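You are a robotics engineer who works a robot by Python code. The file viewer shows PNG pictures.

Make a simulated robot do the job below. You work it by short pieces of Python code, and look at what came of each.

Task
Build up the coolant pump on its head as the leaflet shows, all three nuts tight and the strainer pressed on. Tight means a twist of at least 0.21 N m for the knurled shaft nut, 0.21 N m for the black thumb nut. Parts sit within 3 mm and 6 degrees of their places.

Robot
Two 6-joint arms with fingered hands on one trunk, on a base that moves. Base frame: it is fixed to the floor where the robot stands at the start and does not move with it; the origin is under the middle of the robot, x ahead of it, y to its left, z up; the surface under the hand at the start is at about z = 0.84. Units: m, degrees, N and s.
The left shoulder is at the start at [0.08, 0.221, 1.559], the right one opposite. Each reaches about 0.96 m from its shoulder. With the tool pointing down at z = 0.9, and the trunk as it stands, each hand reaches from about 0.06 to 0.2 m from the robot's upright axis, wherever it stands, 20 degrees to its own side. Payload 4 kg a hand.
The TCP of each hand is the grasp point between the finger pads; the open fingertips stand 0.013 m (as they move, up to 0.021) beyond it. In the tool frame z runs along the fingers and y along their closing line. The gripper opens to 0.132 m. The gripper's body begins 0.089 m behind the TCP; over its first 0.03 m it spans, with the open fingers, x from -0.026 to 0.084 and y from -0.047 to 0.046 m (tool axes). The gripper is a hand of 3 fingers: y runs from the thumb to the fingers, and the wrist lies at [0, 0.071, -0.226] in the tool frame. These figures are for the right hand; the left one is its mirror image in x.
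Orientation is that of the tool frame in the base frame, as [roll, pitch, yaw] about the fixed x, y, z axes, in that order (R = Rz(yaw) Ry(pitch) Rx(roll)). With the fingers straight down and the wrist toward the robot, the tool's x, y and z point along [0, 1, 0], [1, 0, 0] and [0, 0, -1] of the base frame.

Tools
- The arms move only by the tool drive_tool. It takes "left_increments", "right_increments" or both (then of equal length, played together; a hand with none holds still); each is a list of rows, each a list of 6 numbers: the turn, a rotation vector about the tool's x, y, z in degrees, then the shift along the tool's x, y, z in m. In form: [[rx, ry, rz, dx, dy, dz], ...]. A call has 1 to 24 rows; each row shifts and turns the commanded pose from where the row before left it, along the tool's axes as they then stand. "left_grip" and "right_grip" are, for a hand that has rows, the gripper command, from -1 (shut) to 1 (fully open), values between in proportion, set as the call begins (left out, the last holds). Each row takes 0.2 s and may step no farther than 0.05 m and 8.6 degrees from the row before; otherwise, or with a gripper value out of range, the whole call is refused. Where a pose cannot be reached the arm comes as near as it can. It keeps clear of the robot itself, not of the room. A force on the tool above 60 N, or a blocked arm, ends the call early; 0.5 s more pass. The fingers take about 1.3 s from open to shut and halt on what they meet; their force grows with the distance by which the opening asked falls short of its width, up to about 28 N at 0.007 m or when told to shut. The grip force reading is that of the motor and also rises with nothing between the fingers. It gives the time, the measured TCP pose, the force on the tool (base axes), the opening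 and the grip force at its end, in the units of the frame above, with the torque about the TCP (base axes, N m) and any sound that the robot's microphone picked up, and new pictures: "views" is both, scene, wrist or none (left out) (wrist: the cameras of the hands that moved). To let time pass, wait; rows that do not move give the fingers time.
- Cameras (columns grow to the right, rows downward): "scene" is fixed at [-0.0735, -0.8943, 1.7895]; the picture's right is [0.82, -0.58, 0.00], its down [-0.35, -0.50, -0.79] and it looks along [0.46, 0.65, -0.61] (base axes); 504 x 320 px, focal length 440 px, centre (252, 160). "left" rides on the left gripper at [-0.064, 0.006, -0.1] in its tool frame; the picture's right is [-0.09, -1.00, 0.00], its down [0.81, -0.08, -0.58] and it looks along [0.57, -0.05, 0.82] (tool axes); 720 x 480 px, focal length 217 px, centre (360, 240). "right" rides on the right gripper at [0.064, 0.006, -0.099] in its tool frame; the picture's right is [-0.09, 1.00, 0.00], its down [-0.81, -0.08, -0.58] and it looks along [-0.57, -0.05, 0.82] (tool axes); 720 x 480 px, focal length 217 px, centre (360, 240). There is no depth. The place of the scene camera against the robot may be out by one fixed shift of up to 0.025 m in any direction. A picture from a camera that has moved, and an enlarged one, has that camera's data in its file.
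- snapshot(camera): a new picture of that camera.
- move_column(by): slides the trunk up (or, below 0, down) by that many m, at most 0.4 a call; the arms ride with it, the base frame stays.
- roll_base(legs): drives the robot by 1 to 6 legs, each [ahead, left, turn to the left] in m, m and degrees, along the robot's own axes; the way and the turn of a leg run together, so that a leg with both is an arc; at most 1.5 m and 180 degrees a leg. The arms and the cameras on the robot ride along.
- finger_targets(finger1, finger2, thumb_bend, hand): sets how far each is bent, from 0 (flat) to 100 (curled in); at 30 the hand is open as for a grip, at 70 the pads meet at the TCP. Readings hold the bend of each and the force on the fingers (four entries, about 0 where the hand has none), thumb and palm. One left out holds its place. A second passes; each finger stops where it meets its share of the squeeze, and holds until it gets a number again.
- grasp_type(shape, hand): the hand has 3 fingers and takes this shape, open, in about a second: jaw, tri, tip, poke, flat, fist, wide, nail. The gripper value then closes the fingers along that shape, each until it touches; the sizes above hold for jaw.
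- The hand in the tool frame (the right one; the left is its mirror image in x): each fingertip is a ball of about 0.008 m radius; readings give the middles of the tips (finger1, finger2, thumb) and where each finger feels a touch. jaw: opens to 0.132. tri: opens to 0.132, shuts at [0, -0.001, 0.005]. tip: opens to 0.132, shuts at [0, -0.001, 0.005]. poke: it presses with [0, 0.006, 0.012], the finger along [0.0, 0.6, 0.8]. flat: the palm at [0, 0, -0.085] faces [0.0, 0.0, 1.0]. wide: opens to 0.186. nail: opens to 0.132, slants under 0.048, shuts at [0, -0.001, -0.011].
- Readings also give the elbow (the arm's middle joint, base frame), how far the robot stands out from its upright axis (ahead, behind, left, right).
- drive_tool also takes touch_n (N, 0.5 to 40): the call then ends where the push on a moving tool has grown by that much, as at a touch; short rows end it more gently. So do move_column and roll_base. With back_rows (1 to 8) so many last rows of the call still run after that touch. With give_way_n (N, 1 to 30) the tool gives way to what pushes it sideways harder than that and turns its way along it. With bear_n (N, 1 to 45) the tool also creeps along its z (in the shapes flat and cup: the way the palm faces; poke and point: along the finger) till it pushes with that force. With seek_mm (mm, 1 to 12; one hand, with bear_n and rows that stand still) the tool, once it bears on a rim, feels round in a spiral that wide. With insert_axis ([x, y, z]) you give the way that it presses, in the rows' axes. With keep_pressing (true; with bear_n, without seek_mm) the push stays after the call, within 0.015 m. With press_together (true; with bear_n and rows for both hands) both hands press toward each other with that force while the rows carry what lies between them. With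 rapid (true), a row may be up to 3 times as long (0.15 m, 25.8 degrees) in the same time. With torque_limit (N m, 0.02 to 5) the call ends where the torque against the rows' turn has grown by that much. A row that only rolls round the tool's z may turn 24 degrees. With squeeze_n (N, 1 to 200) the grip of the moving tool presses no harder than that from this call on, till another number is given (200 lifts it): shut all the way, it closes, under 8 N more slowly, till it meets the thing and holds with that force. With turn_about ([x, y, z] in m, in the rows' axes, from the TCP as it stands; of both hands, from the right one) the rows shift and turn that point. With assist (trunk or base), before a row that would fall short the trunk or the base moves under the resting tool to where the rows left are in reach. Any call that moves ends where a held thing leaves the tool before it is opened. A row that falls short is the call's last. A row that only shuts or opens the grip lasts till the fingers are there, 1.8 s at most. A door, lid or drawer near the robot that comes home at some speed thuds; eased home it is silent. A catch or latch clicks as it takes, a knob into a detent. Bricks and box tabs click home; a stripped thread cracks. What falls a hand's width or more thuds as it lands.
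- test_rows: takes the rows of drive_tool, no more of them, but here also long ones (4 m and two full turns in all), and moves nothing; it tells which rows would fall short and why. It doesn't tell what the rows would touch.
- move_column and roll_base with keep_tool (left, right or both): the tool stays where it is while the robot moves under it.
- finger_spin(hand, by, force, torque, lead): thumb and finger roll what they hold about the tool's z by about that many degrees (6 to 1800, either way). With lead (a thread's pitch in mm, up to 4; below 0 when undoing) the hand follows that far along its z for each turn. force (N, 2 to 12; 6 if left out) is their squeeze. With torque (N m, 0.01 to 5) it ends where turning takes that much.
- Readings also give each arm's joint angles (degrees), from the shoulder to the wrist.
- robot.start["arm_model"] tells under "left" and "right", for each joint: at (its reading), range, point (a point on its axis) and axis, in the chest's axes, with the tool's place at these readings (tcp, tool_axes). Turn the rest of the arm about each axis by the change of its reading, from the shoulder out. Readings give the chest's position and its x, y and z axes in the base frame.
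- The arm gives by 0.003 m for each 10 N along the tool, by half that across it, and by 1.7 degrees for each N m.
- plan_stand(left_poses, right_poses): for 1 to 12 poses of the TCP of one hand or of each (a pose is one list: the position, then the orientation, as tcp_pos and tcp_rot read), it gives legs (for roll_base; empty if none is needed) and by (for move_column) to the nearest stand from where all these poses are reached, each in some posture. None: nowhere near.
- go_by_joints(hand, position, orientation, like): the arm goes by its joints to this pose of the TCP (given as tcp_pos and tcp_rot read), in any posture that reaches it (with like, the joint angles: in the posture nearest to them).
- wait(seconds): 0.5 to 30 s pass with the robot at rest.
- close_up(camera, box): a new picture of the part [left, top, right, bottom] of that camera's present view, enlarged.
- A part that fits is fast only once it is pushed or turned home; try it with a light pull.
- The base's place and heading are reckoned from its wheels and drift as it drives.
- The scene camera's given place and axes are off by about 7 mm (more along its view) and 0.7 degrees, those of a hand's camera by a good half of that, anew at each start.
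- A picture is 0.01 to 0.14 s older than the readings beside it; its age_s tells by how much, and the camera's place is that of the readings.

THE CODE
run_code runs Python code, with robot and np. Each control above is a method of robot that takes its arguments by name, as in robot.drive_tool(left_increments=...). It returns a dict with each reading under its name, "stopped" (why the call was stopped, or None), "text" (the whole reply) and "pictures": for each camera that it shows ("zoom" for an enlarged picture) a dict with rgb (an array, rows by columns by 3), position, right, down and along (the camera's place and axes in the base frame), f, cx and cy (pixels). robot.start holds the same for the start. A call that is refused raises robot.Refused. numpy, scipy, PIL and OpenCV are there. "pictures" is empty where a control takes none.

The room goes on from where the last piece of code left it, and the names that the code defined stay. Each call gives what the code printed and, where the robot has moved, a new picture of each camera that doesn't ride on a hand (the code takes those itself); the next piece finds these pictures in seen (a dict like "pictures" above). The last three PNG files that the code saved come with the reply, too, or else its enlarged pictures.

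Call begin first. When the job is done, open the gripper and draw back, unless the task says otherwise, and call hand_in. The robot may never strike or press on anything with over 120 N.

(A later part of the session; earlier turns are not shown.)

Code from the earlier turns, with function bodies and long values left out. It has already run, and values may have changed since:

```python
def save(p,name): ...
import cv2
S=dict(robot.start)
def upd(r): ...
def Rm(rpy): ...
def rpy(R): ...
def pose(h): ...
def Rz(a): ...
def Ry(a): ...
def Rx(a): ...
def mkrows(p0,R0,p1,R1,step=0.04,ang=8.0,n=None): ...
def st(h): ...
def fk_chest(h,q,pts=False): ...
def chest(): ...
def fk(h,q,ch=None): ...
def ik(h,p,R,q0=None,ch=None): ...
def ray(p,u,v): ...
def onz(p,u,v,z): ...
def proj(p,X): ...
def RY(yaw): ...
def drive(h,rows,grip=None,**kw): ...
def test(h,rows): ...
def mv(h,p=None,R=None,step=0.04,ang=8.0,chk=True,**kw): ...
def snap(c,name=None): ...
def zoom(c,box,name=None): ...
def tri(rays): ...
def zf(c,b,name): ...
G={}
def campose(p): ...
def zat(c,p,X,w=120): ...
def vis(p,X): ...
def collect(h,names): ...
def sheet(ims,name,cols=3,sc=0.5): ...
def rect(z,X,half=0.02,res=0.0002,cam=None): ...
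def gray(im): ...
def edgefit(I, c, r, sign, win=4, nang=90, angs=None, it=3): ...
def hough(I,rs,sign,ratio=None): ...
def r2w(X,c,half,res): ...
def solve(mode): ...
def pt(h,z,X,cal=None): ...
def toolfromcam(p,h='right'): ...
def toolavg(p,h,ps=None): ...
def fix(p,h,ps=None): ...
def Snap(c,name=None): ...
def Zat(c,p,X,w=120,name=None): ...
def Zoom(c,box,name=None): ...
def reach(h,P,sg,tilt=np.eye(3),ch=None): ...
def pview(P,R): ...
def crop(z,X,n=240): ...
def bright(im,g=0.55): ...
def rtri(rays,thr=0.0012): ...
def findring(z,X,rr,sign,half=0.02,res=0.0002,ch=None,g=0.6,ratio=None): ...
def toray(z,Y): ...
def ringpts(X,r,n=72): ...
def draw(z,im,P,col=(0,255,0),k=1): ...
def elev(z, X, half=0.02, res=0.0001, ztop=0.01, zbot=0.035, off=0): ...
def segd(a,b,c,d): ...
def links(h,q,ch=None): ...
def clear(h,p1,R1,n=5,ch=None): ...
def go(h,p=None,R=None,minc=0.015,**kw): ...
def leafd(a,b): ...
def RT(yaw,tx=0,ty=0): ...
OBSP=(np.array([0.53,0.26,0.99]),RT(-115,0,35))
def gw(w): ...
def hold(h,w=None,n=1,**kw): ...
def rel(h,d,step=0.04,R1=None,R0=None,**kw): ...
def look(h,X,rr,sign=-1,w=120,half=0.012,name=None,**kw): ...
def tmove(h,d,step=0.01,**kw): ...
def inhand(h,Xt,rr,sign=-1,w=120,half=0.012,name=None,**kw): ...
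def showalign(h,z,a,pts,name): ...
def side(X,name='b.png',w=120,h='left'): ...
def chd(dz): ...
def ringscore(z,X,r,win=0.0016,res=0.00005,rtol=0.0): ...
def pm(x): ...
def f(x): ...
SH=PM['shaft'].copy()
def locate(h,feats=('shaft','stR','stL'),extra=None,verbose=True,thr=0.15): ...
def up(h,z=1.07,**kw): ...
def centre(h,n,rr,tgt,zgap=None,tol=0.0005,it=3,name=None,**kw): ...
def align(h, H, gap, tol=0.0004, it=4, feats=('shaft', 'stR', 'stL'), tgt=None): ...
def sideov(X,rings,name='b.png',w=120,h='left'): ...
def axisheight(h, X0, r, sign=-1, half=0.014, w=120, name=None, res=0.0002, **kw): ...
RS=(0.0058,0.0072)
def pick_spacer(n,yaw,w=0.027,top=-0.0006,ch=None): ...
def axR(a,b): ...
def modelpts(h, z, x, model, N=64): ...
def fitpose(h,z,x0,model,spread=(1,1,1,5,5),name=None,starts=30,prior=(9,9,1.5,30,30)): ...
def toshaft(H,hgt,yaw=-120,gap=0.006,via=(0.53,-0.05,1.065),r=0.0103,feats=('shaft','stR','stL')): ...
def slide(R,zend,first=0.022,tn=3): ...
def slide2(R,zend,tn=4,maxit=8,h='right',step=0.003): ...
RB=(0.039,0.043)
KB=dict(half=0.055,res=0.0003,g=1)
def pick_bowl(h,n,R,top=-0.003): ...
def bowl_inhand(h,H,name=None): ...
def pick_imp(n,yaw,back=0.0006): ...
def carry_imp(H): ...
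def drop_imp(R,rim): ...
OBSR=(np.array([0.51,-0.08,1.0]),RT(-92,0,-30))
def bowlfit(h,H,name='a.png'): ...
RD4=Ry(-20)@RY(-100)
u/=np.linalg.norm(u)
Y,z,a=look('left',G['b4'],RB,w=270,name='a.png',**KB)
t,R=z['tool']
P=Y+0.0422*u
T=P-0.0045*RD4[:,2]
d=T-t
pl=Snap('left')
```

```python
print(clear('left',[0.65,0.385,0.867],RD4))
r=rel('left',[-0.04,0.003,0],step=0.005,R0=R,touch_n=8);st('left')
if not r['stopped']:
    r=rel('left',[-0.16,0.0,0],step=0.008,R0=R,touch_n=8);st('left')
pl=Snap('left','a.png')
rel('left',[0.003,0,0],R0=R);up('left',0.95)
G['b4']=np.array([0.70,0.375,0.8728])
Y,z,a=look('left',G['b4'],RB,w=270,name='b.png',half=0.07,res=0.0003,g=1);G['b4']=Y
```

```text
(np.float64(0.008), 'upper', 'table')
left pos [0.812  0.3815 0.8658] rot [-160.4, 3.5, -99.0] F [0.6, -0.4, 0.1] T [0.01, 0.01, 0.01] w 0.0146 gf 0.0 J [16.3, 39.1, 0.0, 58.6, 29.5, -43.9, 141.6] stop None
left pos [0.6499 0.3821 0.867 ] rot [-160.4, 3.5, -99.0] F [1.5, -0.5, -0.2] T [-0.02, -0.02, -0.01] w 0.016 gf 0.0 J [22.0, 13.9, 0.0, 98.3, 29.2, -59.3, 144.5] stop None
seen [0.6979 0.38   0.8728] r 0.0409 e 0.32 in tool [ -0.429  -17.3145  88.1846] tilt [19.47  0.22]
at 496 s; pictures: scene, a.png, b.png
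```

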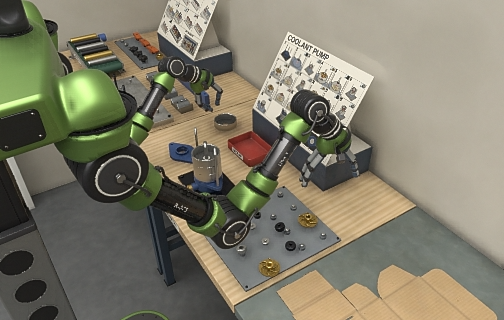

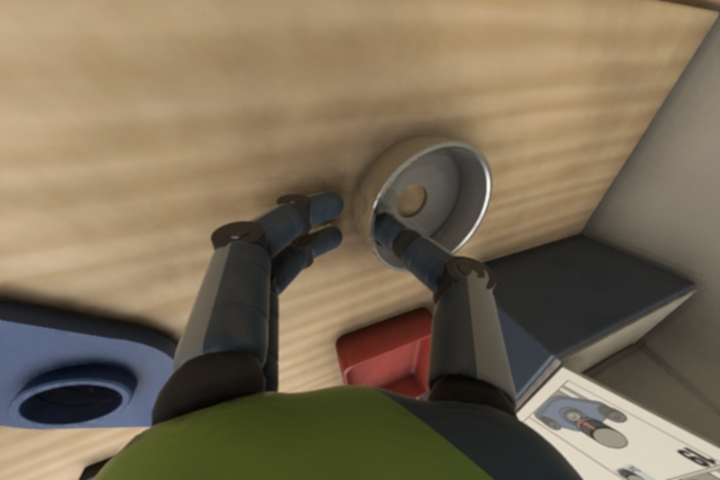

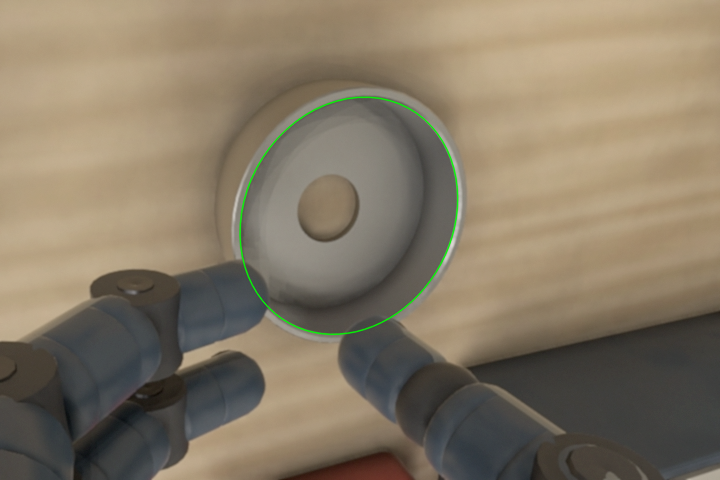

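```python
go('left',[0.66,0.37,1.0],Ry(-10)@RY(-110),minc=0.0)
upd(robot.move_column(by=0.16,keep_tool='both'));print(S['chest position'])
hold('left',0.132);go('left',[0.58,0.32,1.0],RY(-115));go('left',*OBSP);st('left')
go('right',[0.55,-0.08,1.07],RY(-110))
go('right',[0.455,0.09,1.07],RY(-107))
P=axisheight('right',np.r_[SH[:2],0.983],0.041,sign=-1,half=0.05,w=210,res=0.0003,g=1)
ims=[]
for sh,ws in(('tip',(0.054,0.016)),('nail',(0.03,0.016))):
    upd(robot.grasp_type(shape=sh,hand='right'))
    for w in ws:
        hold('right',w);hold('right',n=2);print(sh,w,S['right_fingertips'])
        z=side(pose('right')[0]+[0,0,0.005],None);im=bright(z['rgb'],0.8).copy();t,R,_=locate('right',verbose=False)
        for f_ in S['right_fingertips']:
            u,v=proj(z,t+R@f_);cv2.circle(im,(int(u),int(v)),2,(0,255,0),-1)
        ims.append(im[::-1,::-1])
sheet(ims,'a.png',2,1)
```

```text
[0.0046, -0.0001, 1.4767]
left pos [0.5305 0.2625 0.988 ] rot [179.6, -35.4, -114.8] F [1.0, -0.3, 0.0] T [-0.03, -0.01, 0.02] w 0.1315 gf 0.1 J [23.3, 15.5, 0.0, 88.9, 50.8, -93.7, 153.5] stop None
locate [('shaft', np.float64(0.24)), ('stR', np.float64(0.24)), ('stL', np.float64(0.17))] corr [-0.04 -0.85  0.44] cost 2.1
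ring r 0.0410 e 0.42 height 0.9824 side off [-1.01  0.33]
tip 0.054 [[0.0125, 0.0345, 0.0051], [-0.012, 0.0358, 0.0049], [-0.0006, -0.0358, 0.0043]]
tip 0.016 [[0.0117, 0.0154, 0.0055], [-0.0116, 0.0164, 0.0059], [0.0, -0.0172, 0.0041]]
nail 0.03 [[0.0118, 0.0229, -0.0113], [-0.0123, 0.0234, -0.0108], [-0.0004, -0.0238, -0.0127]]
nail 0.016 [[0.0117, 0.0154, -0.0103], [-0.0117, 0.0154, -0.0113], [-0.0006, -0.0168, -0.012]]
at 520 s; pictures: scene, a.png
```

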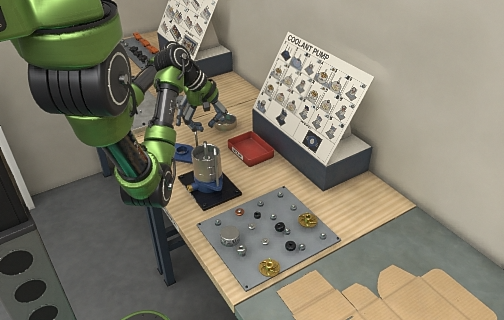

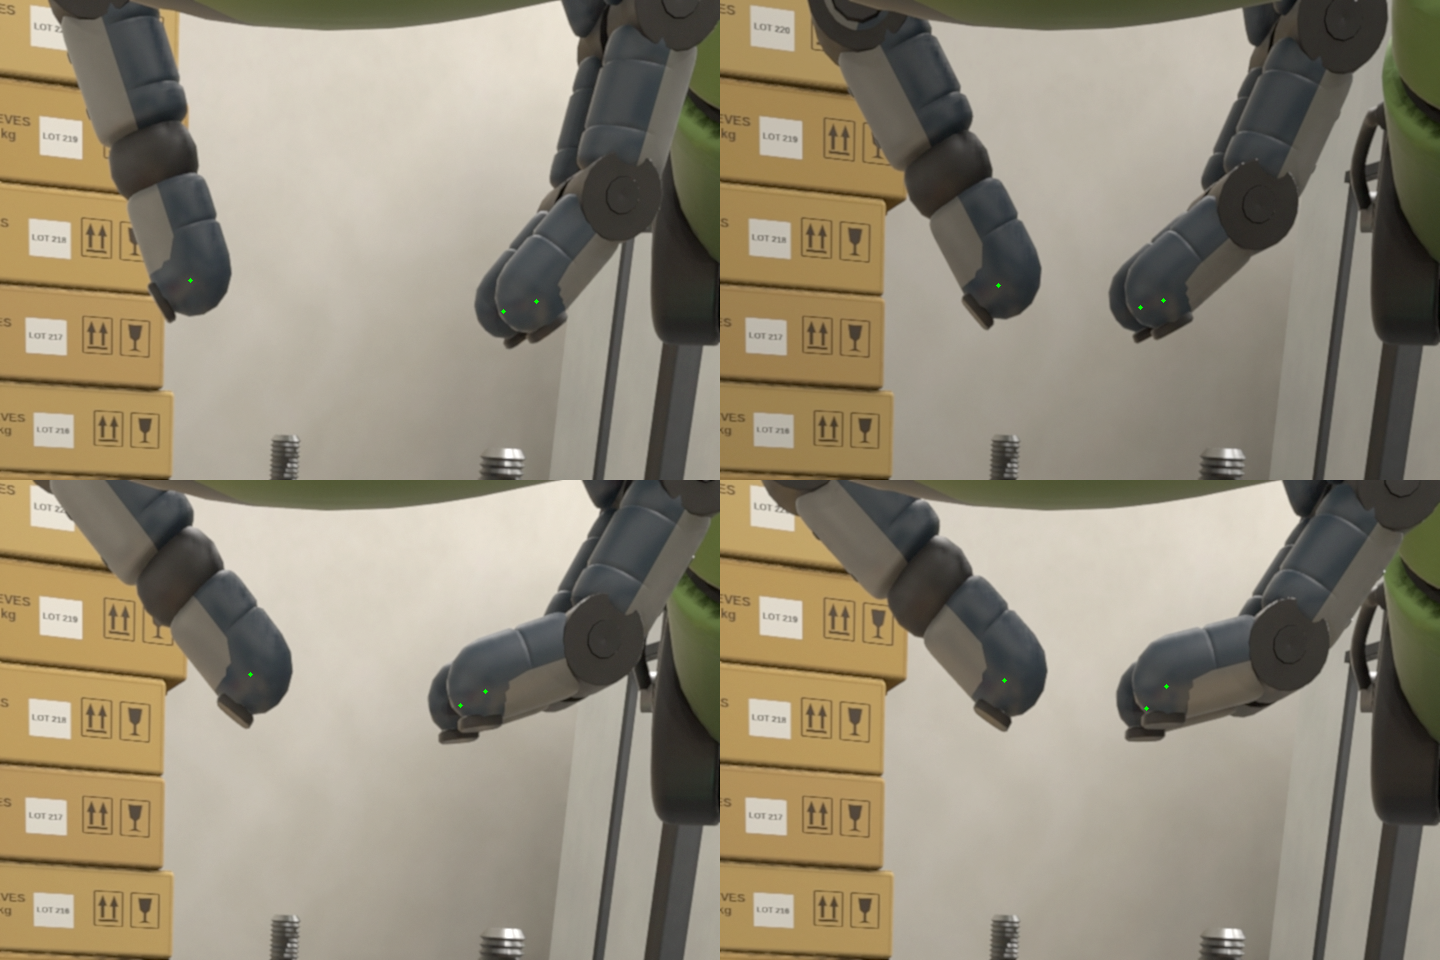

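```python
upd(robot.grasp_type(shape='tip',hand='right'))
go('right',[0.57,-0.12,1.05],RY(-110))
H=pick_imp('imp1',-104)
H,t,R=carry_imp(H)
```

```text
seen [ 0.5994 -0.2209  0.8734] r 0.0065 e 0.37 in tool [ 3.6751 -0.8765 26.1696] tilt [0.13 0.38]
seen [ 0.5992 -0.221   0.8734] r 0.0065 e 0.38 in tool [-0.4758  0.7303 12.3334] tilt [0.11 0.42]
!! stopped in row 6 (right hand): the force on the tool changed by as much as was asked; the commanded pose now lies on the row's line, as far along as the tool got
STOPPED stopped in row 6 (right hand): the force on the tool changed by as much as was asked; the commanded pose now lies on the row's line, as far along as the tool got
right pos [ 0.6015 -0.2207  0.8628] rot [179.9, 0.4, -104.0] F [-0.2, -0.3, -0.6] T [0.01, 0.01, 0.0] w 0.0661 gf 0.1 J [-1.9, 10.5, 0.0, 81.7, -12.2, -53.8, -160.1] stop stopped in row 6 (right hand): the force on the tool changed by as much as was asked; the commanded pose now lies on the row's line, as far along as the tool got
seen [ 0.6    -0.2198  0.8734] r 0.0064 e 0.28 in tool [ -0.5412   1.1895 -10.4987] tilt [0.01 0.42]
[3.1, 3.8, 0.1, 0.0, 6.9, 0.0] [[0.0086, 0.0268, 0.0058], [-0.0088, 0.0294, 0.0047], [0.0005, -0.0268, 0.0043]]
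[3.1, 3.9, 0.0, 0.0, 6.9, 0.0] [[0.0089, 0.0268, 0.0042], [-0.0093, 0.0287, 0.005], [0.0003, -0.0268, 0.0037]] [0.17, -0.09, -0.91]
seen [ 0.5982 -0.2196  0.8789] r 0.0063 e 0.27 in tool [ -1.0069   1.2614 -10.1927] tilt [0.12 0.4 ]
seen [0.4531 0.0988 1.0682] r 0.0065 e 0.32 in tool [ -0.778    1.2302 -10.2003] tilt [ 0.2  -0.01]
locate [('stR', np.float64(0.24))] corr [0.61 0.24 0.12] cost 0.7
  part-target [-0.46 -1.1  45.67] tilt [ 0.22 -0.  ]
locate [('stR', np.float64(0.24)), ('stL', np.float64(0.17))] corr [ 0.34 -0.99  0.29] cost 1.7
  part-target [ 0.21  0.06 22.41] tilt [0.09 0.08]
at 544 s; pictures: scene, a.png, b.png
```

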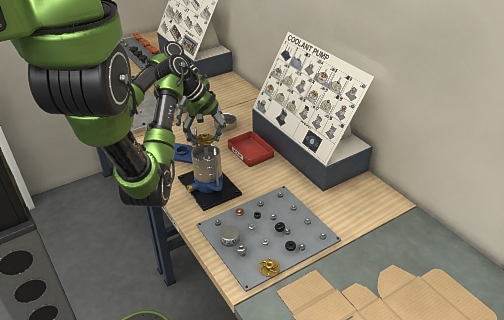

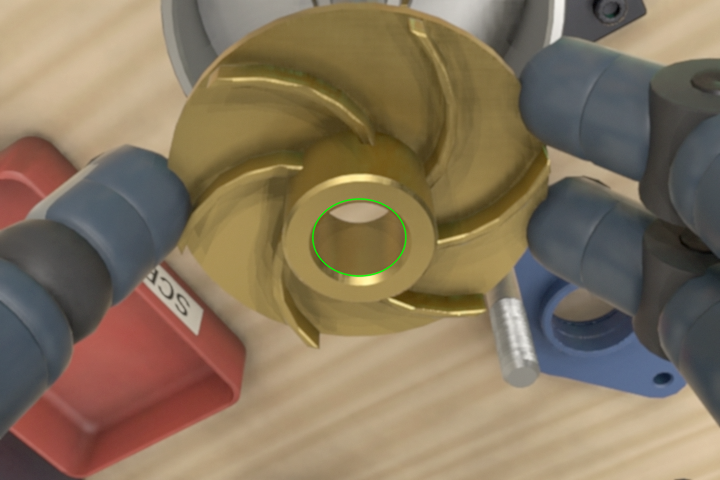

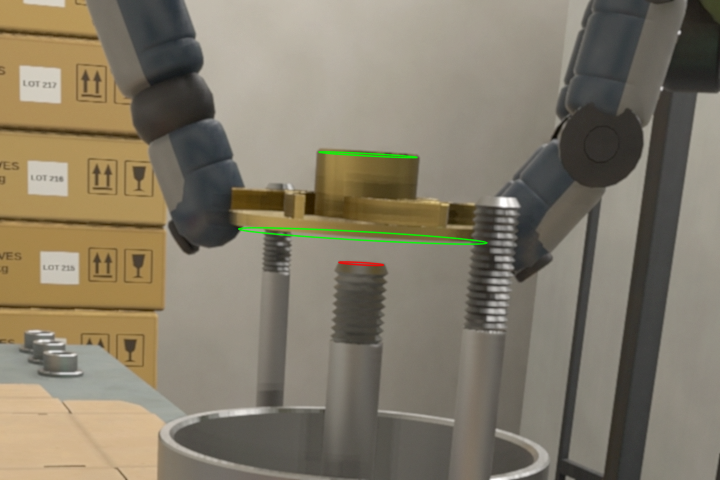

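```python
r=rel('right',[0,0,-0.024],step=0.002,R0=R,touch_n=3);st('right')
ok=slide2(R,0.983+0.016)
r=rel('right',[0,0,-0.008],step=0.001,R0=R,touch_n=2);hold('right',n=3);st('right');print(S['right_mean force'],S['right_touch'])
t,R,_=locate('right');print(t)
zl=side(np.r_[SH[:2],0.99],'b.png',w=120)
```

```text
right pos [0.4555 0.0979 1.0129] rot [-179.9, 0.0, -119.7] F [-1.6, 0.3, -0.4] T [0.0, 0.03, -0.01] w 0.0503 gf 7.4 J [-48.5, 16.7, 0.0, 98.4, -40.0, -101.7, -114.8] stop None
  z 1.0128 F [-0.53  0.49 -0.78]
  z 0.9974 F [-2.49 -0.65 -0.16]
!! stopped in row 9 (right hand): the force on the tool changed by as much as was asked; the commanded pose now lies on the row's line, as far along as the tool got
STOPPED stopped in row 9 (right hand): the force on the tool changed by as much as was asked; the commanded pose now lies on the row's line, as far along as the tool got
right pos [0.4551 0.0985 0.9904] rot [-179.9, 0.0, -119.7] F [-2.7, -1.3, -1.3] T [0.03, -0.02, 0.02] w 0.0513 gf 7.4 J [-48.6, 15.8, 0.0, 96.1, -39.7, -99.3, -112.6] stop None
[-1.53, -0.73, -0.99] [[0.0091, 0.0272, 0.0056], [-0.0084, 0.0286, 0.0054], [-0.0001, -0.0283, 0.0044]]
locate [('shaft', np.float64(0.2)), ('stR', np.float64(0.21))] corr [ 0.66 -0.14  1.72] cost 3.3
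[0.4549 0.0988 0.992 ]
at 553 s; pictures: scene, b.png
```

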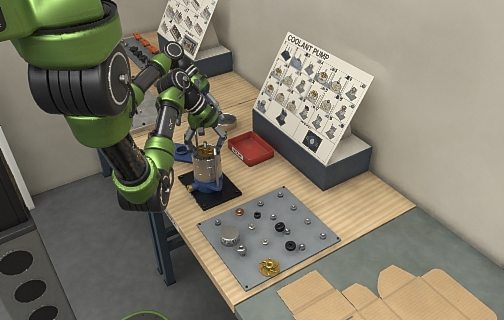

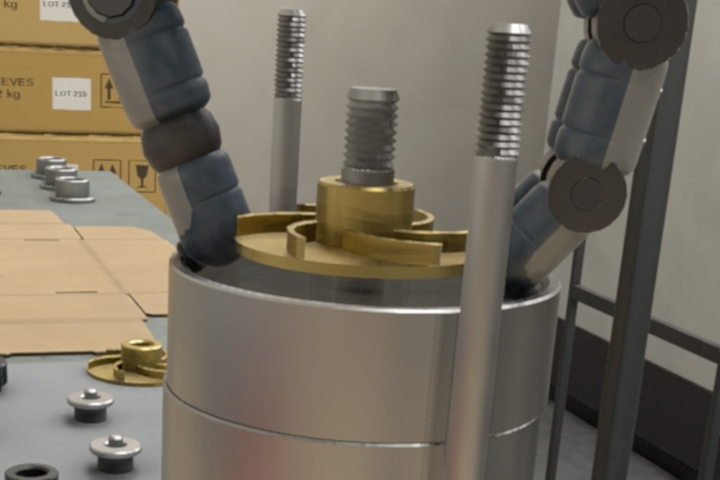

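```python
rel('right',[0,0,0.0035],R0=R);t,R,_=locate('right');print(t)
hold('right',0.058);hold('right',n=3);st('right');print(S['right_mean force'],S['right_finger forces'])
zl=side(np.r_[SH[:2],0.99],'b.png',w=120)
up('right',1.065)
P=axisheight('right',np.r_[SH[:2],0.978],0.0105,sign=1,name='a.png')
```

```text
locate [('shaft', np.float64(0.21)), ('stR', np.float64(0.21)), ('stL', np.float64(0.2))] corr [-0.13  0.03  0.15] cost 0.3
[0.455  0.0988 0.9947]
right pos [0.4555 0.0987 0.9947] rot [-180.0, 0.3, -119.9] F [-1.4, 0.3, 1.3] T [0.03, -0.02, 0.0] w 0.0566 gf 0.0 J [-48.6, 15.9, 0.0, 96.5, -39.7, -99.7, -113.0] stop None
[-1.29, 1.2, 1.25] [0.0, 0.0, 0.1, 0.0, 1.7, 0.0]
locate [('shaft', np.float64(0.24)), ('stR', np.float64(0.24))] corr [-0.32 -0.05  0.72] cost 1.2
ring r 0.0106 e 0.42 height 0.9772 side off [ 0.05 -0.03]
at 559 s; pictures: scene, b.png, a.png
```

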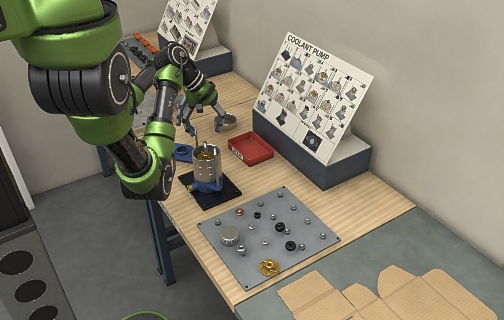

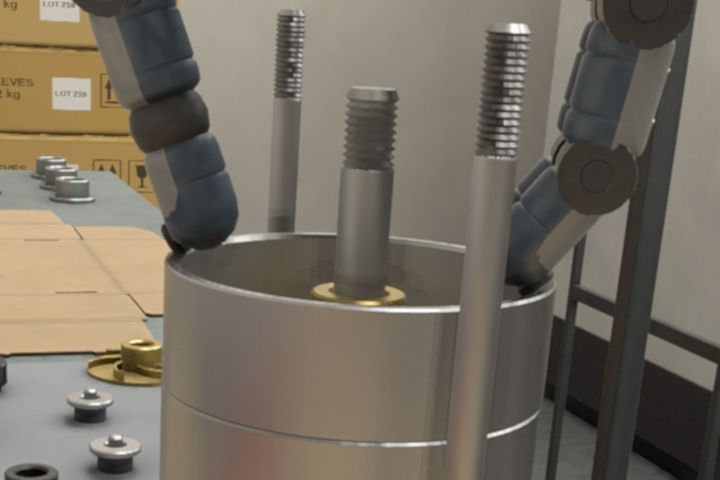

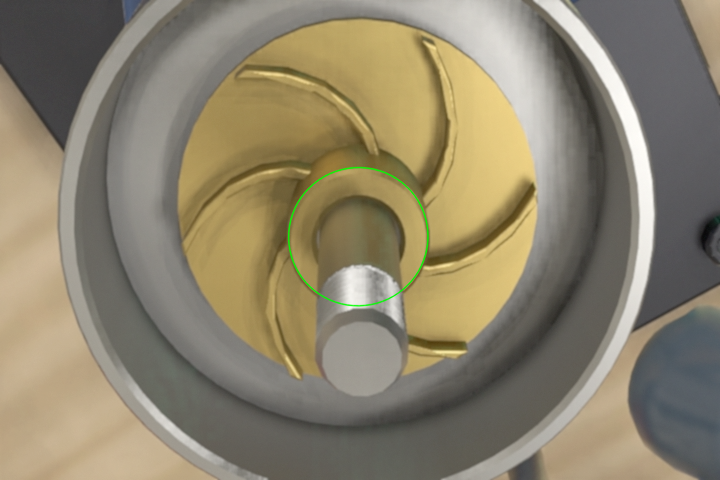

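```python
go('right',[0.50,-0.08,1.06],RY(-105))
n='spB';R=RY(-97);drive('right',[[0]*6],grip=gw(0.028),squeeze_n=4)
go('right',G[n]+[0.002,0,0.07],R);go('right',G[n]+[0.002,0,0.03],R,step=0.02)
e=centre('right',n,RS,[0,0.0025],zgap=0.017,tol=0.0006)
r=tmove('right',[0,0,0.019],step=0.002,touch_n=2.5);st('right');print(S['right_fingertips'],S['right_touch'],S['right_finger forces'])
Y,z,a=look('right',G[n],RS,name='a.png')
zl=side(G[n],'b.png')
```

```text
seen [ 0.4943 -0.1102  0.8607] r 0.0072 e 0.01 in tool [ 2.5433  1.815  29.254 ] tilt [ 0.16 -0.15]
seen [ 0.4934 -0.1128  0.8607] r 0.0065 e 0.27 in tool [ 1.0452  2.3462 15.8308] tilt [ 0.24 -0.18]
seen [ 0.4937 -0.1101  0.8607] r 0.0072 e 0.02 in tool [-1.5683  2.8956 18.1486] tilt [ 0.28 -0.11]
!! stopped in row 10 (right hand): the force on the tool changed by as much as was asked; the commanded pose now lies on the row's line, as far along as the tool got
STOPPED stopped in row 10 (right hand): the force on the tool changed by as much as was asked; the commanded pose now lies on the row's line, as far along as the tool got
right pos [ 0.4983 -0.1124  0.8629] rot [-179.8, -0.1, -96.6] F [0.5, -0.6, 0.5] T [-0.02, -0.04, 0.04] w 0.027 gf 0.0 J [-18.7, -2.9, 0.0, 97.5, -19.1, -58.6, -149.9] stop stopped in row 10 (right hand): the force on the tool changed by as much as was asked; the commanded pose now lies on the row's line, as far along as the tool got
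[[0.0114, 0.022, 0.0055], [-0.0122, 0.022, 0.0057], [-0.0006, -0.0231, 0.0042]] [None, None, [-0.0055, -0.0398, 0.0143]] [0.0, 0.0, 0.1, 0.0, 0.0, 0.0]
seen [ 0.4944 -0.1116  0.8607] r 0.0065 e 0.27 in tool [0.5049 2.9328 1.718 ] tilt [ 0.17 -0.08]
at 570 s; pictures: scene, a.png, b.png
```

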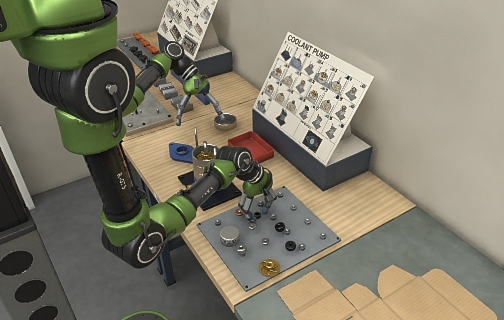

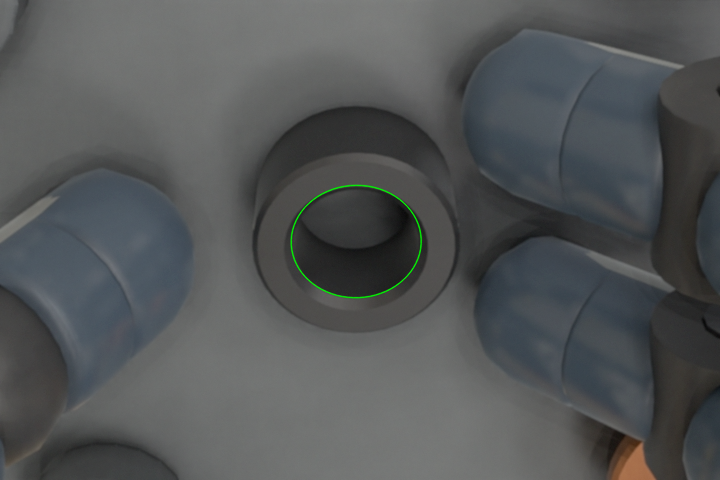

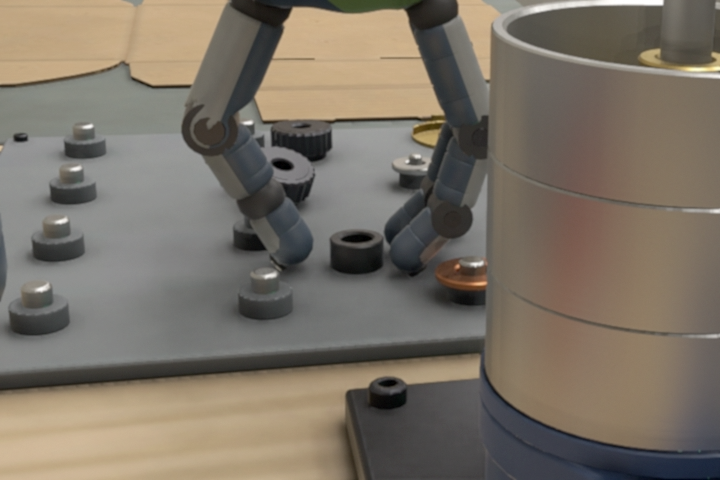

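```python
drive('right',[[0]*6],grip=-1,squeeze_n=5);hold('right',n=3);print(S['right_finger forces'],S.get('right_touch'),S['right_mean force'])
tmove('right',[0,0,-0.006],step=0.002);upd(robot.wait(seconds=2));st('right');print(S['right_finger forces'],S.get('right_touch'),S['right_fingertips'])
H,z,a=inhand('right',[0,0.003,0.0017],(0.006,0.0068),name='a.png')
zl=side(G[n],'b.png')
```

```text
[3.0, 4.0, 0.1, 0.1, 6.3, 0.0] [[0.008, 0.0084, 0.0054], [-0.0087, 0.0093, 0.0072], [-0.0012, -0.0077, 0.0045]] [-0.54, 0.22, 0.57]
right pos [ 0.4973 -0.1123  0.8683] rot [-179.7, -0.1, -96.6] F [-1.1, -0.6, -0.4] T [0.02, 0.01, -0.03] w 0.009 gf 5.2 J [-18.8, -2.9, 0.0, 98.4, -19.0, -59.4, -150.1] stop None
[2.9, 3.4, 0.0, 0.1, 6.3, 0.0] [[0.0077, 0.0078, 0.0058], [-0.0085, 0.0079, 0.006], [-0.0003, -0.0086, 0.0053]] [[0.0117, 0.0134, 0.0062], [-0.012, 0.0121, 0.0062], [0.0006, -0.0149, 0.0035]]
seen [ 0.4944 -0.1121  0.867 ] r 0.0064 e 0.26 in tool [0.7282 2.1262 1.705 ] tilt [ 0.26 -0.09]
at 575 s; pictures: scene, a.png, b.png
```

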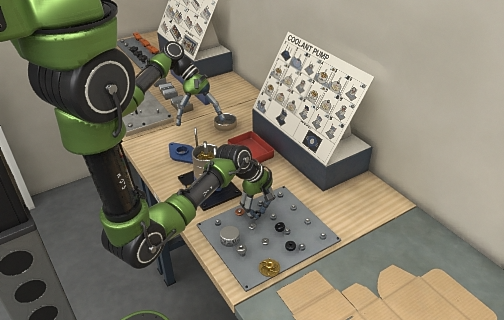

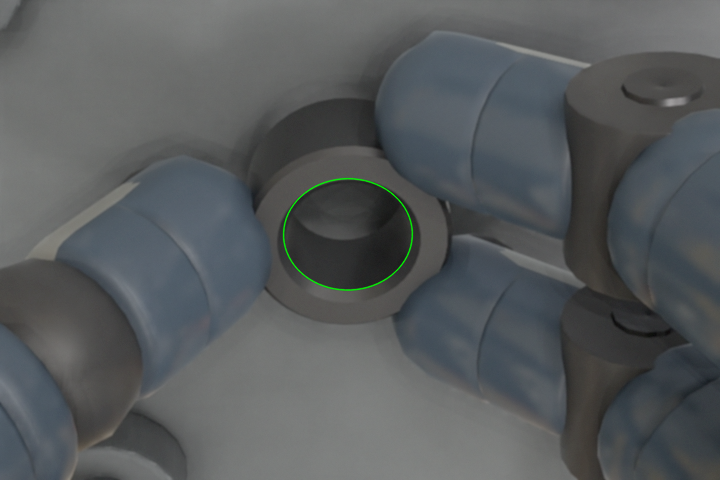

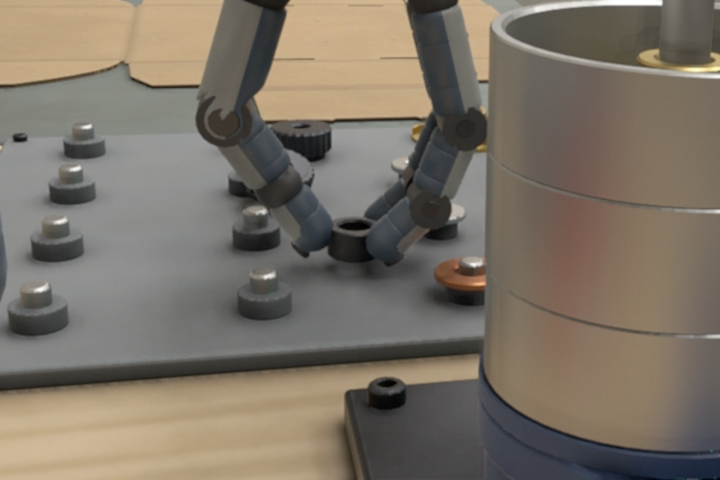

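```python
tmove('right',[0,0,-0.03],step=0.008)
H,z,a=inhand('right',[0,0.003,0.002],(0.006,0.0068));H=H-[0,0,0.0007]
t,R=toshaft(H,0.0115,feats=('stR','stL'))
H2,z,a=inhand('right',[0,0.003,0.002],(0.006,0.0068),name='a.png')
```

```text
seen [ 0.4944 -0.1127  0.8966] r 0.0065 e 0.45 in tool [0.5924 2.2818 2.0047] tilt [ 0.26 -0.15]
locate [('stR', np.float64(0.24))] corr [ 0.   -0.46 -0.  ] cost 0.3
  part-target [-0.07 -2.66 38.79] tilt [ 0.11 -0.37]
locate [('stR', np.float64(0.24)), ('stL', np.float64(0.15))] corr [-0.02 -0.17 -0.51] cost 0.7
  part-target [ 1.    0.56 18.15] tilt [0.16 0.02]
locate [('stR', np.float64(0.24))] corr [ 0.27 -0.58  0.08] cost 0.7
  part-target [ 0.57  0.45 16.49] tilt [0.2  0.05]
locate [('stR', np.float64(0.24))] corr [ 0.27 -0.94  0.09] cost 1.2
  part-target [-0.58  0.55 18.09] tilt [ 0.2  -0.01]
seen [0.454  0.0995 1.0406] r 0.0066 e 0.41 in tool [0.5665 1.9235 2.0016] tilt [0.2  0.04]
at 583 s; pictures: scene, b.png, a.png
```

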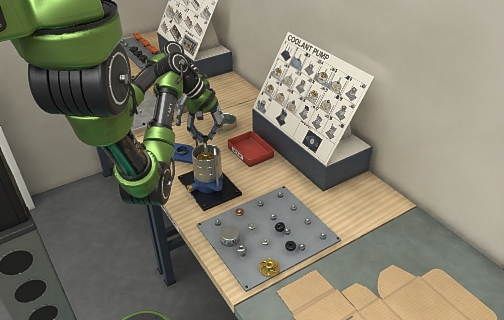

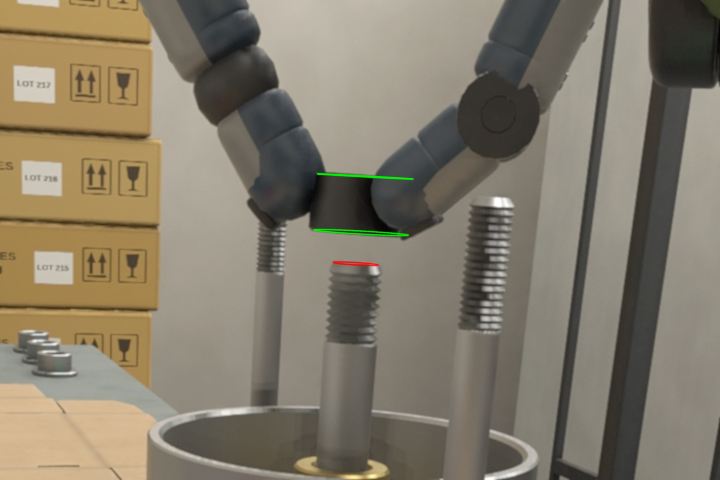

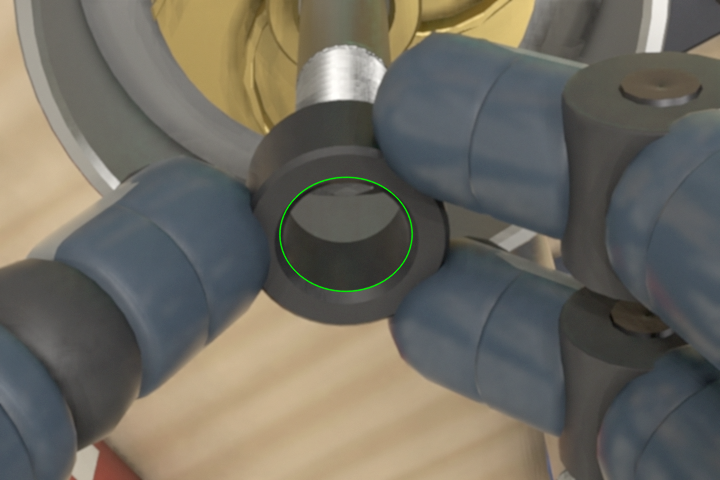

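```python
r=rel('right',[0,0,-0.02],step=0.002,R0=R,touch_n=3);st('right')
ok=slide2(R,0.9925)
zl=side(np.r_[SH[:2],pose('right')[0][2]-0.005],'b.png',w=120)
if ok:
    hold('right',0.026);up('right',1.065)
    zl=side(np.r_[SH[:2],0.99],'c.png',w=120)
```

```text
right pos [0.4567 0.1001 1.0217] rot [-179.9, 0.1, -119.7] F [-2.4, -0.7, 0.3] T [-0.05, 0.01, 0.04] w 0.0092 gf 5.1 J [-48.6, 17.5, 0.0, 98.9, -40.4, -102.8, -115.7] stop None
  z 1.0216 F [-1.88 -0.85  0.48]
  z 0.9934 F [ 0.13 -0.11 -0.18]
at 595 s; pictures: scene, b.png, c.png
```

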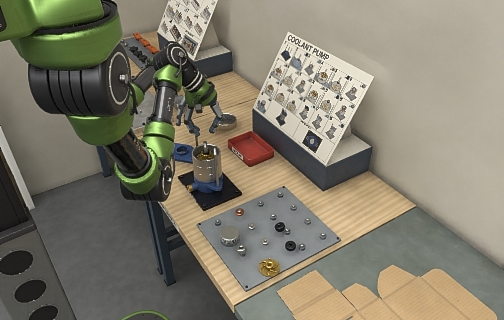

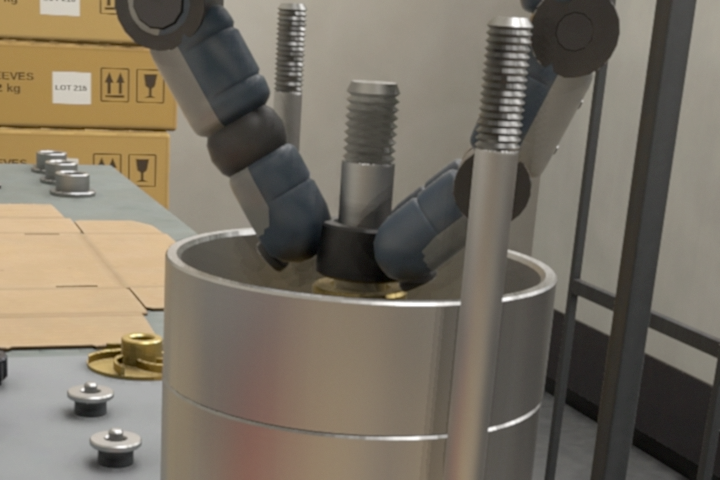

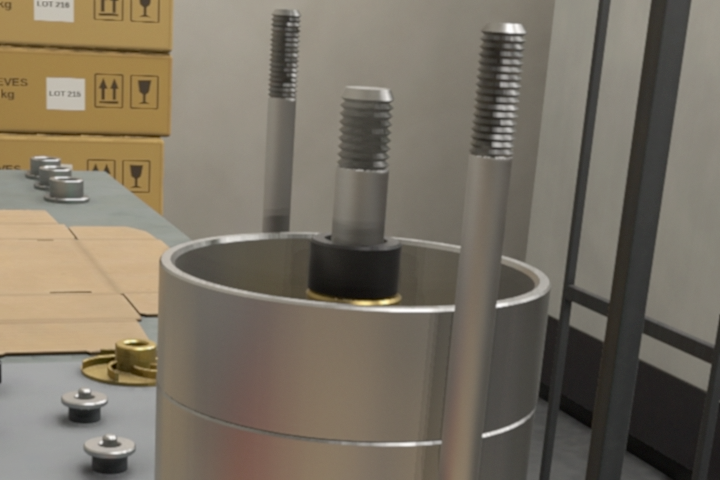

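```python
drive('right',[[0]*6],grip=1.0)
go('right',[0.52,-0.08,1.06],RY(-105));go('right',*OBSR)
go('left',[0.60,0.33,1.0],RY(-112))
upd(robot.move_column(by=-0.05,keep_tool='both'))
def pick_bowl2(h,n,R,top=-0.008):
    drive(h,[[0]*6],grip=gw(0.104))
    go(h,G[n]+[0,0,0.08],R);go(h,G[n]+[0,0,0.025],R,step=0.02)
    Y,z,a=look(h,G[n]-[0,0,0.0285],(0.0122,0.0138),sign=0+1,w=270,half=0.02,g=1) if False else (None,None,None)
    p=Snap(h);t,Rr=p['tool'];e=bowlfit(h,Rr.T@(G[n]-t),'b.png');print(e)
    tmove(h,[e[0],e[1]-0.0003,0]);r=tmove(h,[0,0,e[2]-top],step=0.004,touch_n=3);st(h)
    if r['stopped']: raise RuntimeError('touch')
    drive(h,[[0]*6],grip=-1,squeeze_n=16);hold(h,n=3);print(S[h+'_finger forces'],S.get(h+'_touch'))
    tmove(h,[0,0,-0.025],step=0.005);hold(h,n=4);st(h);print(S[h+'_mean force'])
    return bowlfit(h,np.array([0,0,top]),'a.png')
H=pick_bowl2('left','b4',RY(-108))
```

```text
fit [(np.float64(-130.6), [0.2, -2.5, 25.0, -0.4, 0.9]), (np.float64(-130.6), [0.2, -2.5, 25.0, -0.4, 0.9]), (np.float64(-130.6), [0.1, -2.6, 24.9, -0.4, 0.9])]
[ 0.0002 -0.0025  0.025 ]
left pos [0.7005 0.3791 0.8657] rot [180.0, 0.3, -108.1] F [0.1, 0.7, 0.6] T [-0.03, 0.01, 0.01] w 0.1046 gf 0.1 J [18.0, 33.2, 0.0, 55.9, 26.5, -57.5, 135.8] stop None
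[8.2, 8.9, 0.0, 0.0, 16.4, 0.0] [[-0.0102, 0.0437, 0.0052], [0.0114, 0.0437, 0.0049], [0.0008, -0.0426, 0.0037]]
left pos [0.7018 0.3786 0.8897] rot [180.0, 0.3, -108.1] F [-0.3, 0.1, -3.3] T [-0.01, 0.02, 0.0] w 0.0796 gf 15.9 J [17.9, 32.6, 0.0, 60.9, 25.3, -61.5, 138.1] stop None
[-0.03, 0.18, -3.44]
fit [(np.float64(-131.7), [0.2, 0.7, -8.0, -0.5, 1.9]), (np.float64(-131.7), [0.1, 0.9, -8.3, -0.3, 1.6]), (np.float64(-131.6), [0.2, 0.7, -8.2, -0.6, 1.6])]
at 615 s; pictures: scene, b.png, a.png
```

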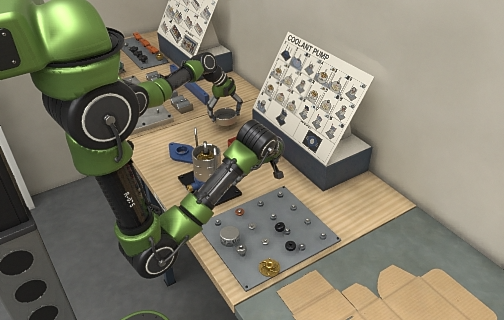

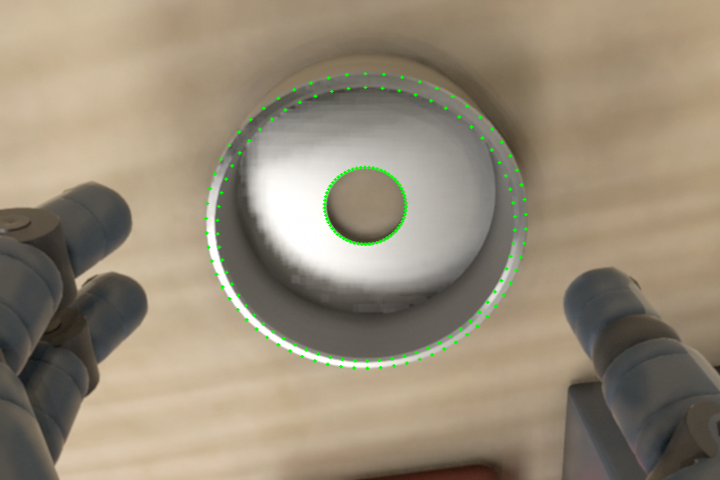

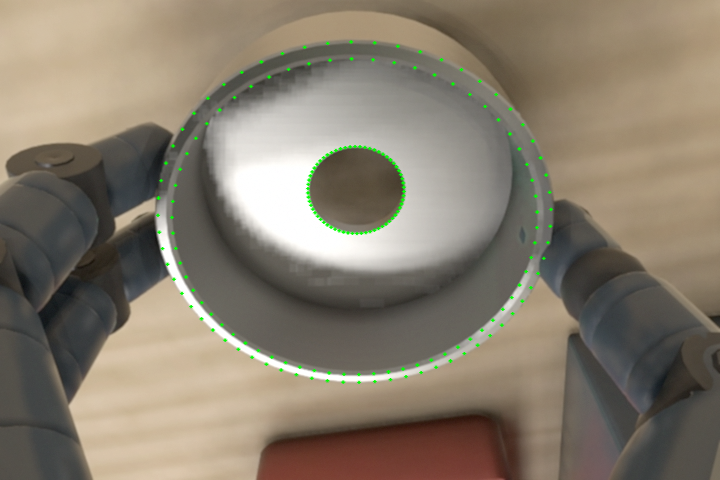

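```python
go('left',[0.66,0.33,1.0],RY(-112),step=0.02)
upd(robot.move_column(by=0.05,keep_tool='both'))
go('left',[0.58,0.16,1.075],RY(-122),step=0.025)
R=RY(-126);go('left',SH-R@H+[0,0,0.058],R,step=0.02);st('left')
t,R=align('left',H,0.045,tol=0.001,feats=('stR','stL'))
r=rel('left',[0,0,1.026-(t+R@H)[2]],step=0.006,R0=R,touch_n=4);st('left')
H=bowlfit('left',H)+[0.0002,0.0003,0]
t,R=align('left',H,1.020-SH[2],tol=0.0005)
zl=side(np.r_[SH[:2],0.995],'b.png',w=120,h='right')
```

```text
left pos [0.4581 0.0979 1.0726] rot [179.9, 0.0, -125.8] F [-0.3, 0.3, -5.1] T [0.0, -0.01, 0.0] w 0.0797 gf 16.0 J [-14.3, 1.6, 0.0, 130.2, 13.6, -93.6, 164.1] stop None
locate [('stL', np.float64(0.24))] corr [-0.55 -0.18  0.1 ] cost 0.5
  part-target [ 2.8  -2.33 58.23] tilt [-0.05  0.05]
locate [('stL', np.float64(0.24))] corr [-0.39 -1.18  0.08] cost 1.8
  part-target [-2.07 -0.98 45.01] tilt [-0.17 -0.  ]
locate [('stL', np.float64(0.24))] corr [ 0.   -0.88  0.01] cost 1.0
  part-target [ 0.22 -0.72 44.8 ] tilt [-0.14 -0.03]
left pos [0.4553 0.0997 1.0178] rot [179.8, -0.1, -125.8] F [0.5, -0.2, -3.7] T [0.0, 0.0, -0.01] w 0.0797 gf 16.4 J [-14.2, -3.4, 0.0, 125.3, 13.8, -84.0, 161.7] stop None
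fit [(np.float64(-131.1), [0.2, 0.8, -8.8, 0.3, 0.6]), (np.float64(-131.0), [0.2, 0.7, -8.9, 0.3, 0.6]), (np.float64(-131.0), [0.2, 0.7, -8.8, 0.2, 0.6])]
locate [('shaft', np.float64(0.18)), ('stR', np.float64(0.2)), ('stL', np.float64(0.24))] corr [-0.19 -1.02  0.01] cost 2.2
  part-target [-0.42 -0.92  3.95] tilt [-0.18  0.09]
locate [('shaft', np.float64(0.24)), ('stR', np.float64(0.21)), ('stL', np.float64(0.24))] corr [-0.56 -1.02 -0.42] cost 4.5
  part-target [ 0.04  0.17 -2.96] tilt [-0.19  0.04]
at 628 s; pictures: scene, a.png, b.png
```

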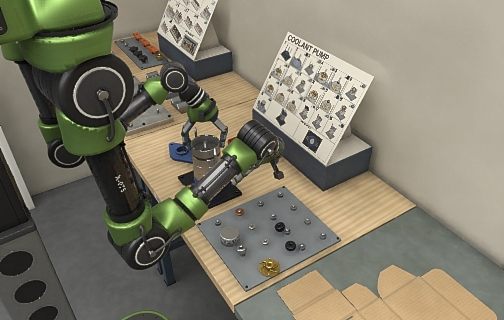

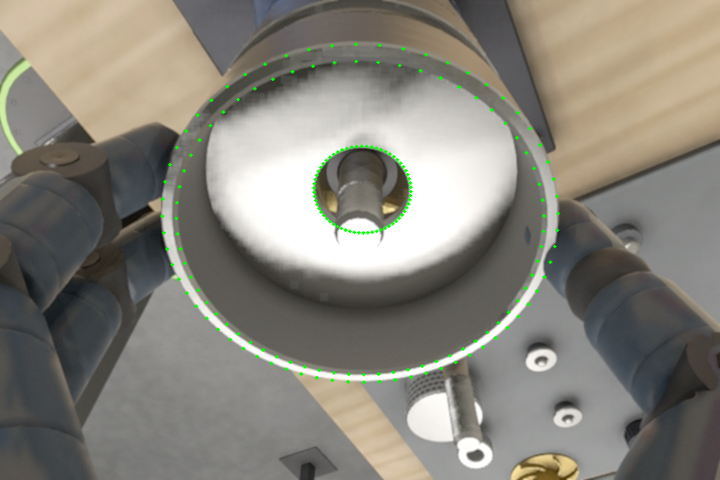

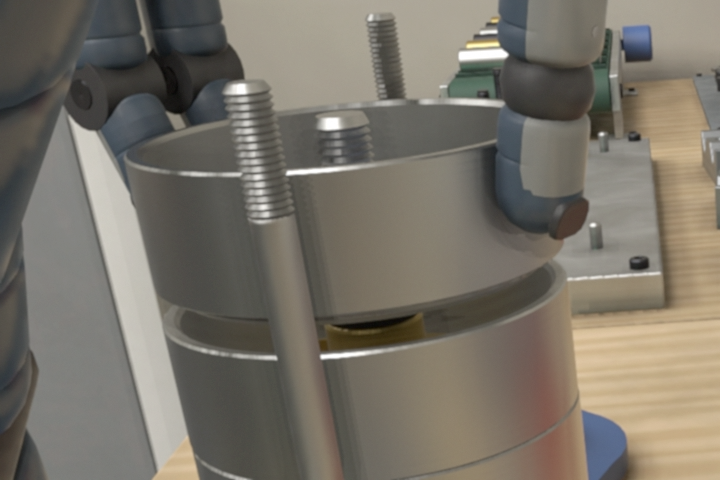

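```python
r=rel('left',[0,0,-0.012],step=0.0015,R0=R,touch_n=5);hold('left',n=3);st('left');print(S['left_mean force'])
t,R,_=locate('left');H=bowlfit('left',H);print(t+R@H)
zl=side(np.r_[SH[:2],0.995],'b.png',w=120,h='right')
```

```text
!! stopped in row 9 (left hand): the force on the tool changed by as much as was asked; the commanded pose now lies on the row's line, as far along as the tool got
STOPPED stopped in row 9 (left hand): the force on the tool changed by as much as was asked; the commanded pose now lies on the row's line, as far along as the tool got
left pos [0.4568 0.1019 1.0037] rot [179.8, -0.1, -125.8] F [-0.6, 0.8, -3.3] T [-0.01, -0.01, 0.0] w 0.0792 gf 16.0 J [-13.8, -4.4, 0.0, 123.6, 14.1, -81.6, 160.7] stop None
[0.12, -0.15, -3.43]
locate [('shaft', np.float64(0.24)), ('stR', np.float64(0.24)), ('stL', np.float64(0.24))] corr [-1.52 -1.01 -0.62] cost 6.2
fit [(np.float64(-129.4), [0.0, 0.3, -8.9, -0.4, 1.2]), (np.float64(-127.8), [0.2, 0.5, -9.4, -0.3, 0.1]), (np.float64(-127.8), [0.2, 0.5, -9.4, -0.3, 0.1])]
[0.4552 0.1012 1.012 ]
at 631 s; pictures: scene, a.png, b.png
```

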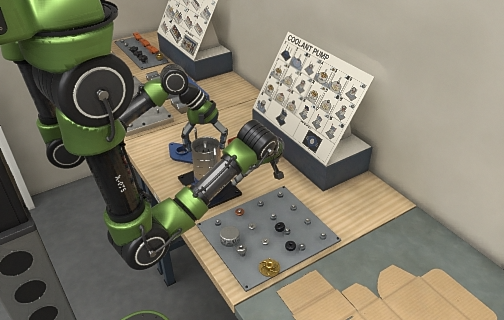

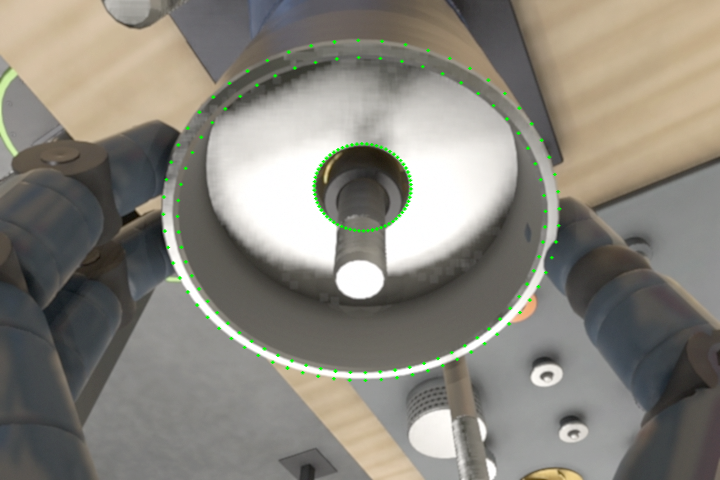

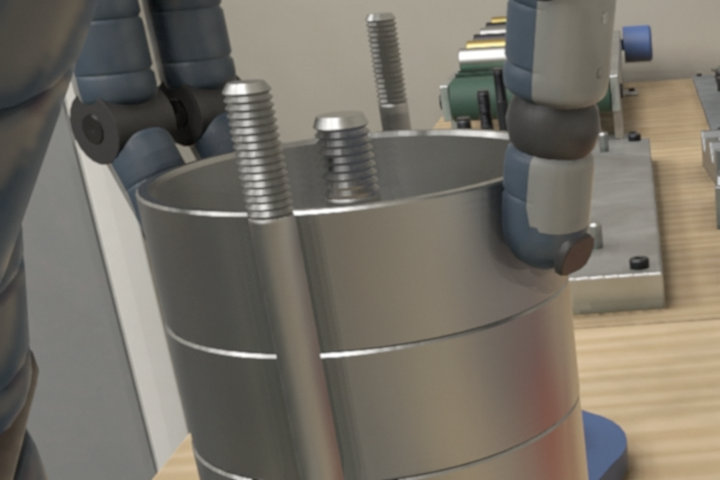

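```python
rel('left',[-0.0009,-0.0008,-0.001],R0=R);hold('left',n=3);print(S['left_mean force'])
hold('left',0.1);up('left',1.07)
zl=side(np.r_[SH[:2],0.97],'b.png',w=180,h='right')
t,R,_=locate('left');H=bowlfit('left',R.T@(np.r_[SH[:2],1.011]-t));print(t+R@H)
hold('left',0.132);go('left',[0.55,0.25,1.06],RY(-118));go('left',*OBSP)
zl=side(np.r_[SH[:2],0.97],'c.png',w=180)
```

```text
[0.13, 0.25, -1.86]
locate [('shaft', np.float64(0.21)), ('stR', np.float64(0.24)), ('stL', np.float64(0.24))] corr [-1.12 -0.59 -0.85] cost 4.2
fit [(np.float64(-136.1), [-1.8, -1.0, 56.2, -1.0, 1.0]), (np.float64(-136.1), [-1.8, -1.0, 56.2, -1.0, 1.0]), (np.float64(-136.0), [-1.7, -1.0, 56.3, -1.0, 1.0])]
[0.4551 0.1008 1.0121]
at 641 s; pictures: scene, b.png, a.png, c.png
```

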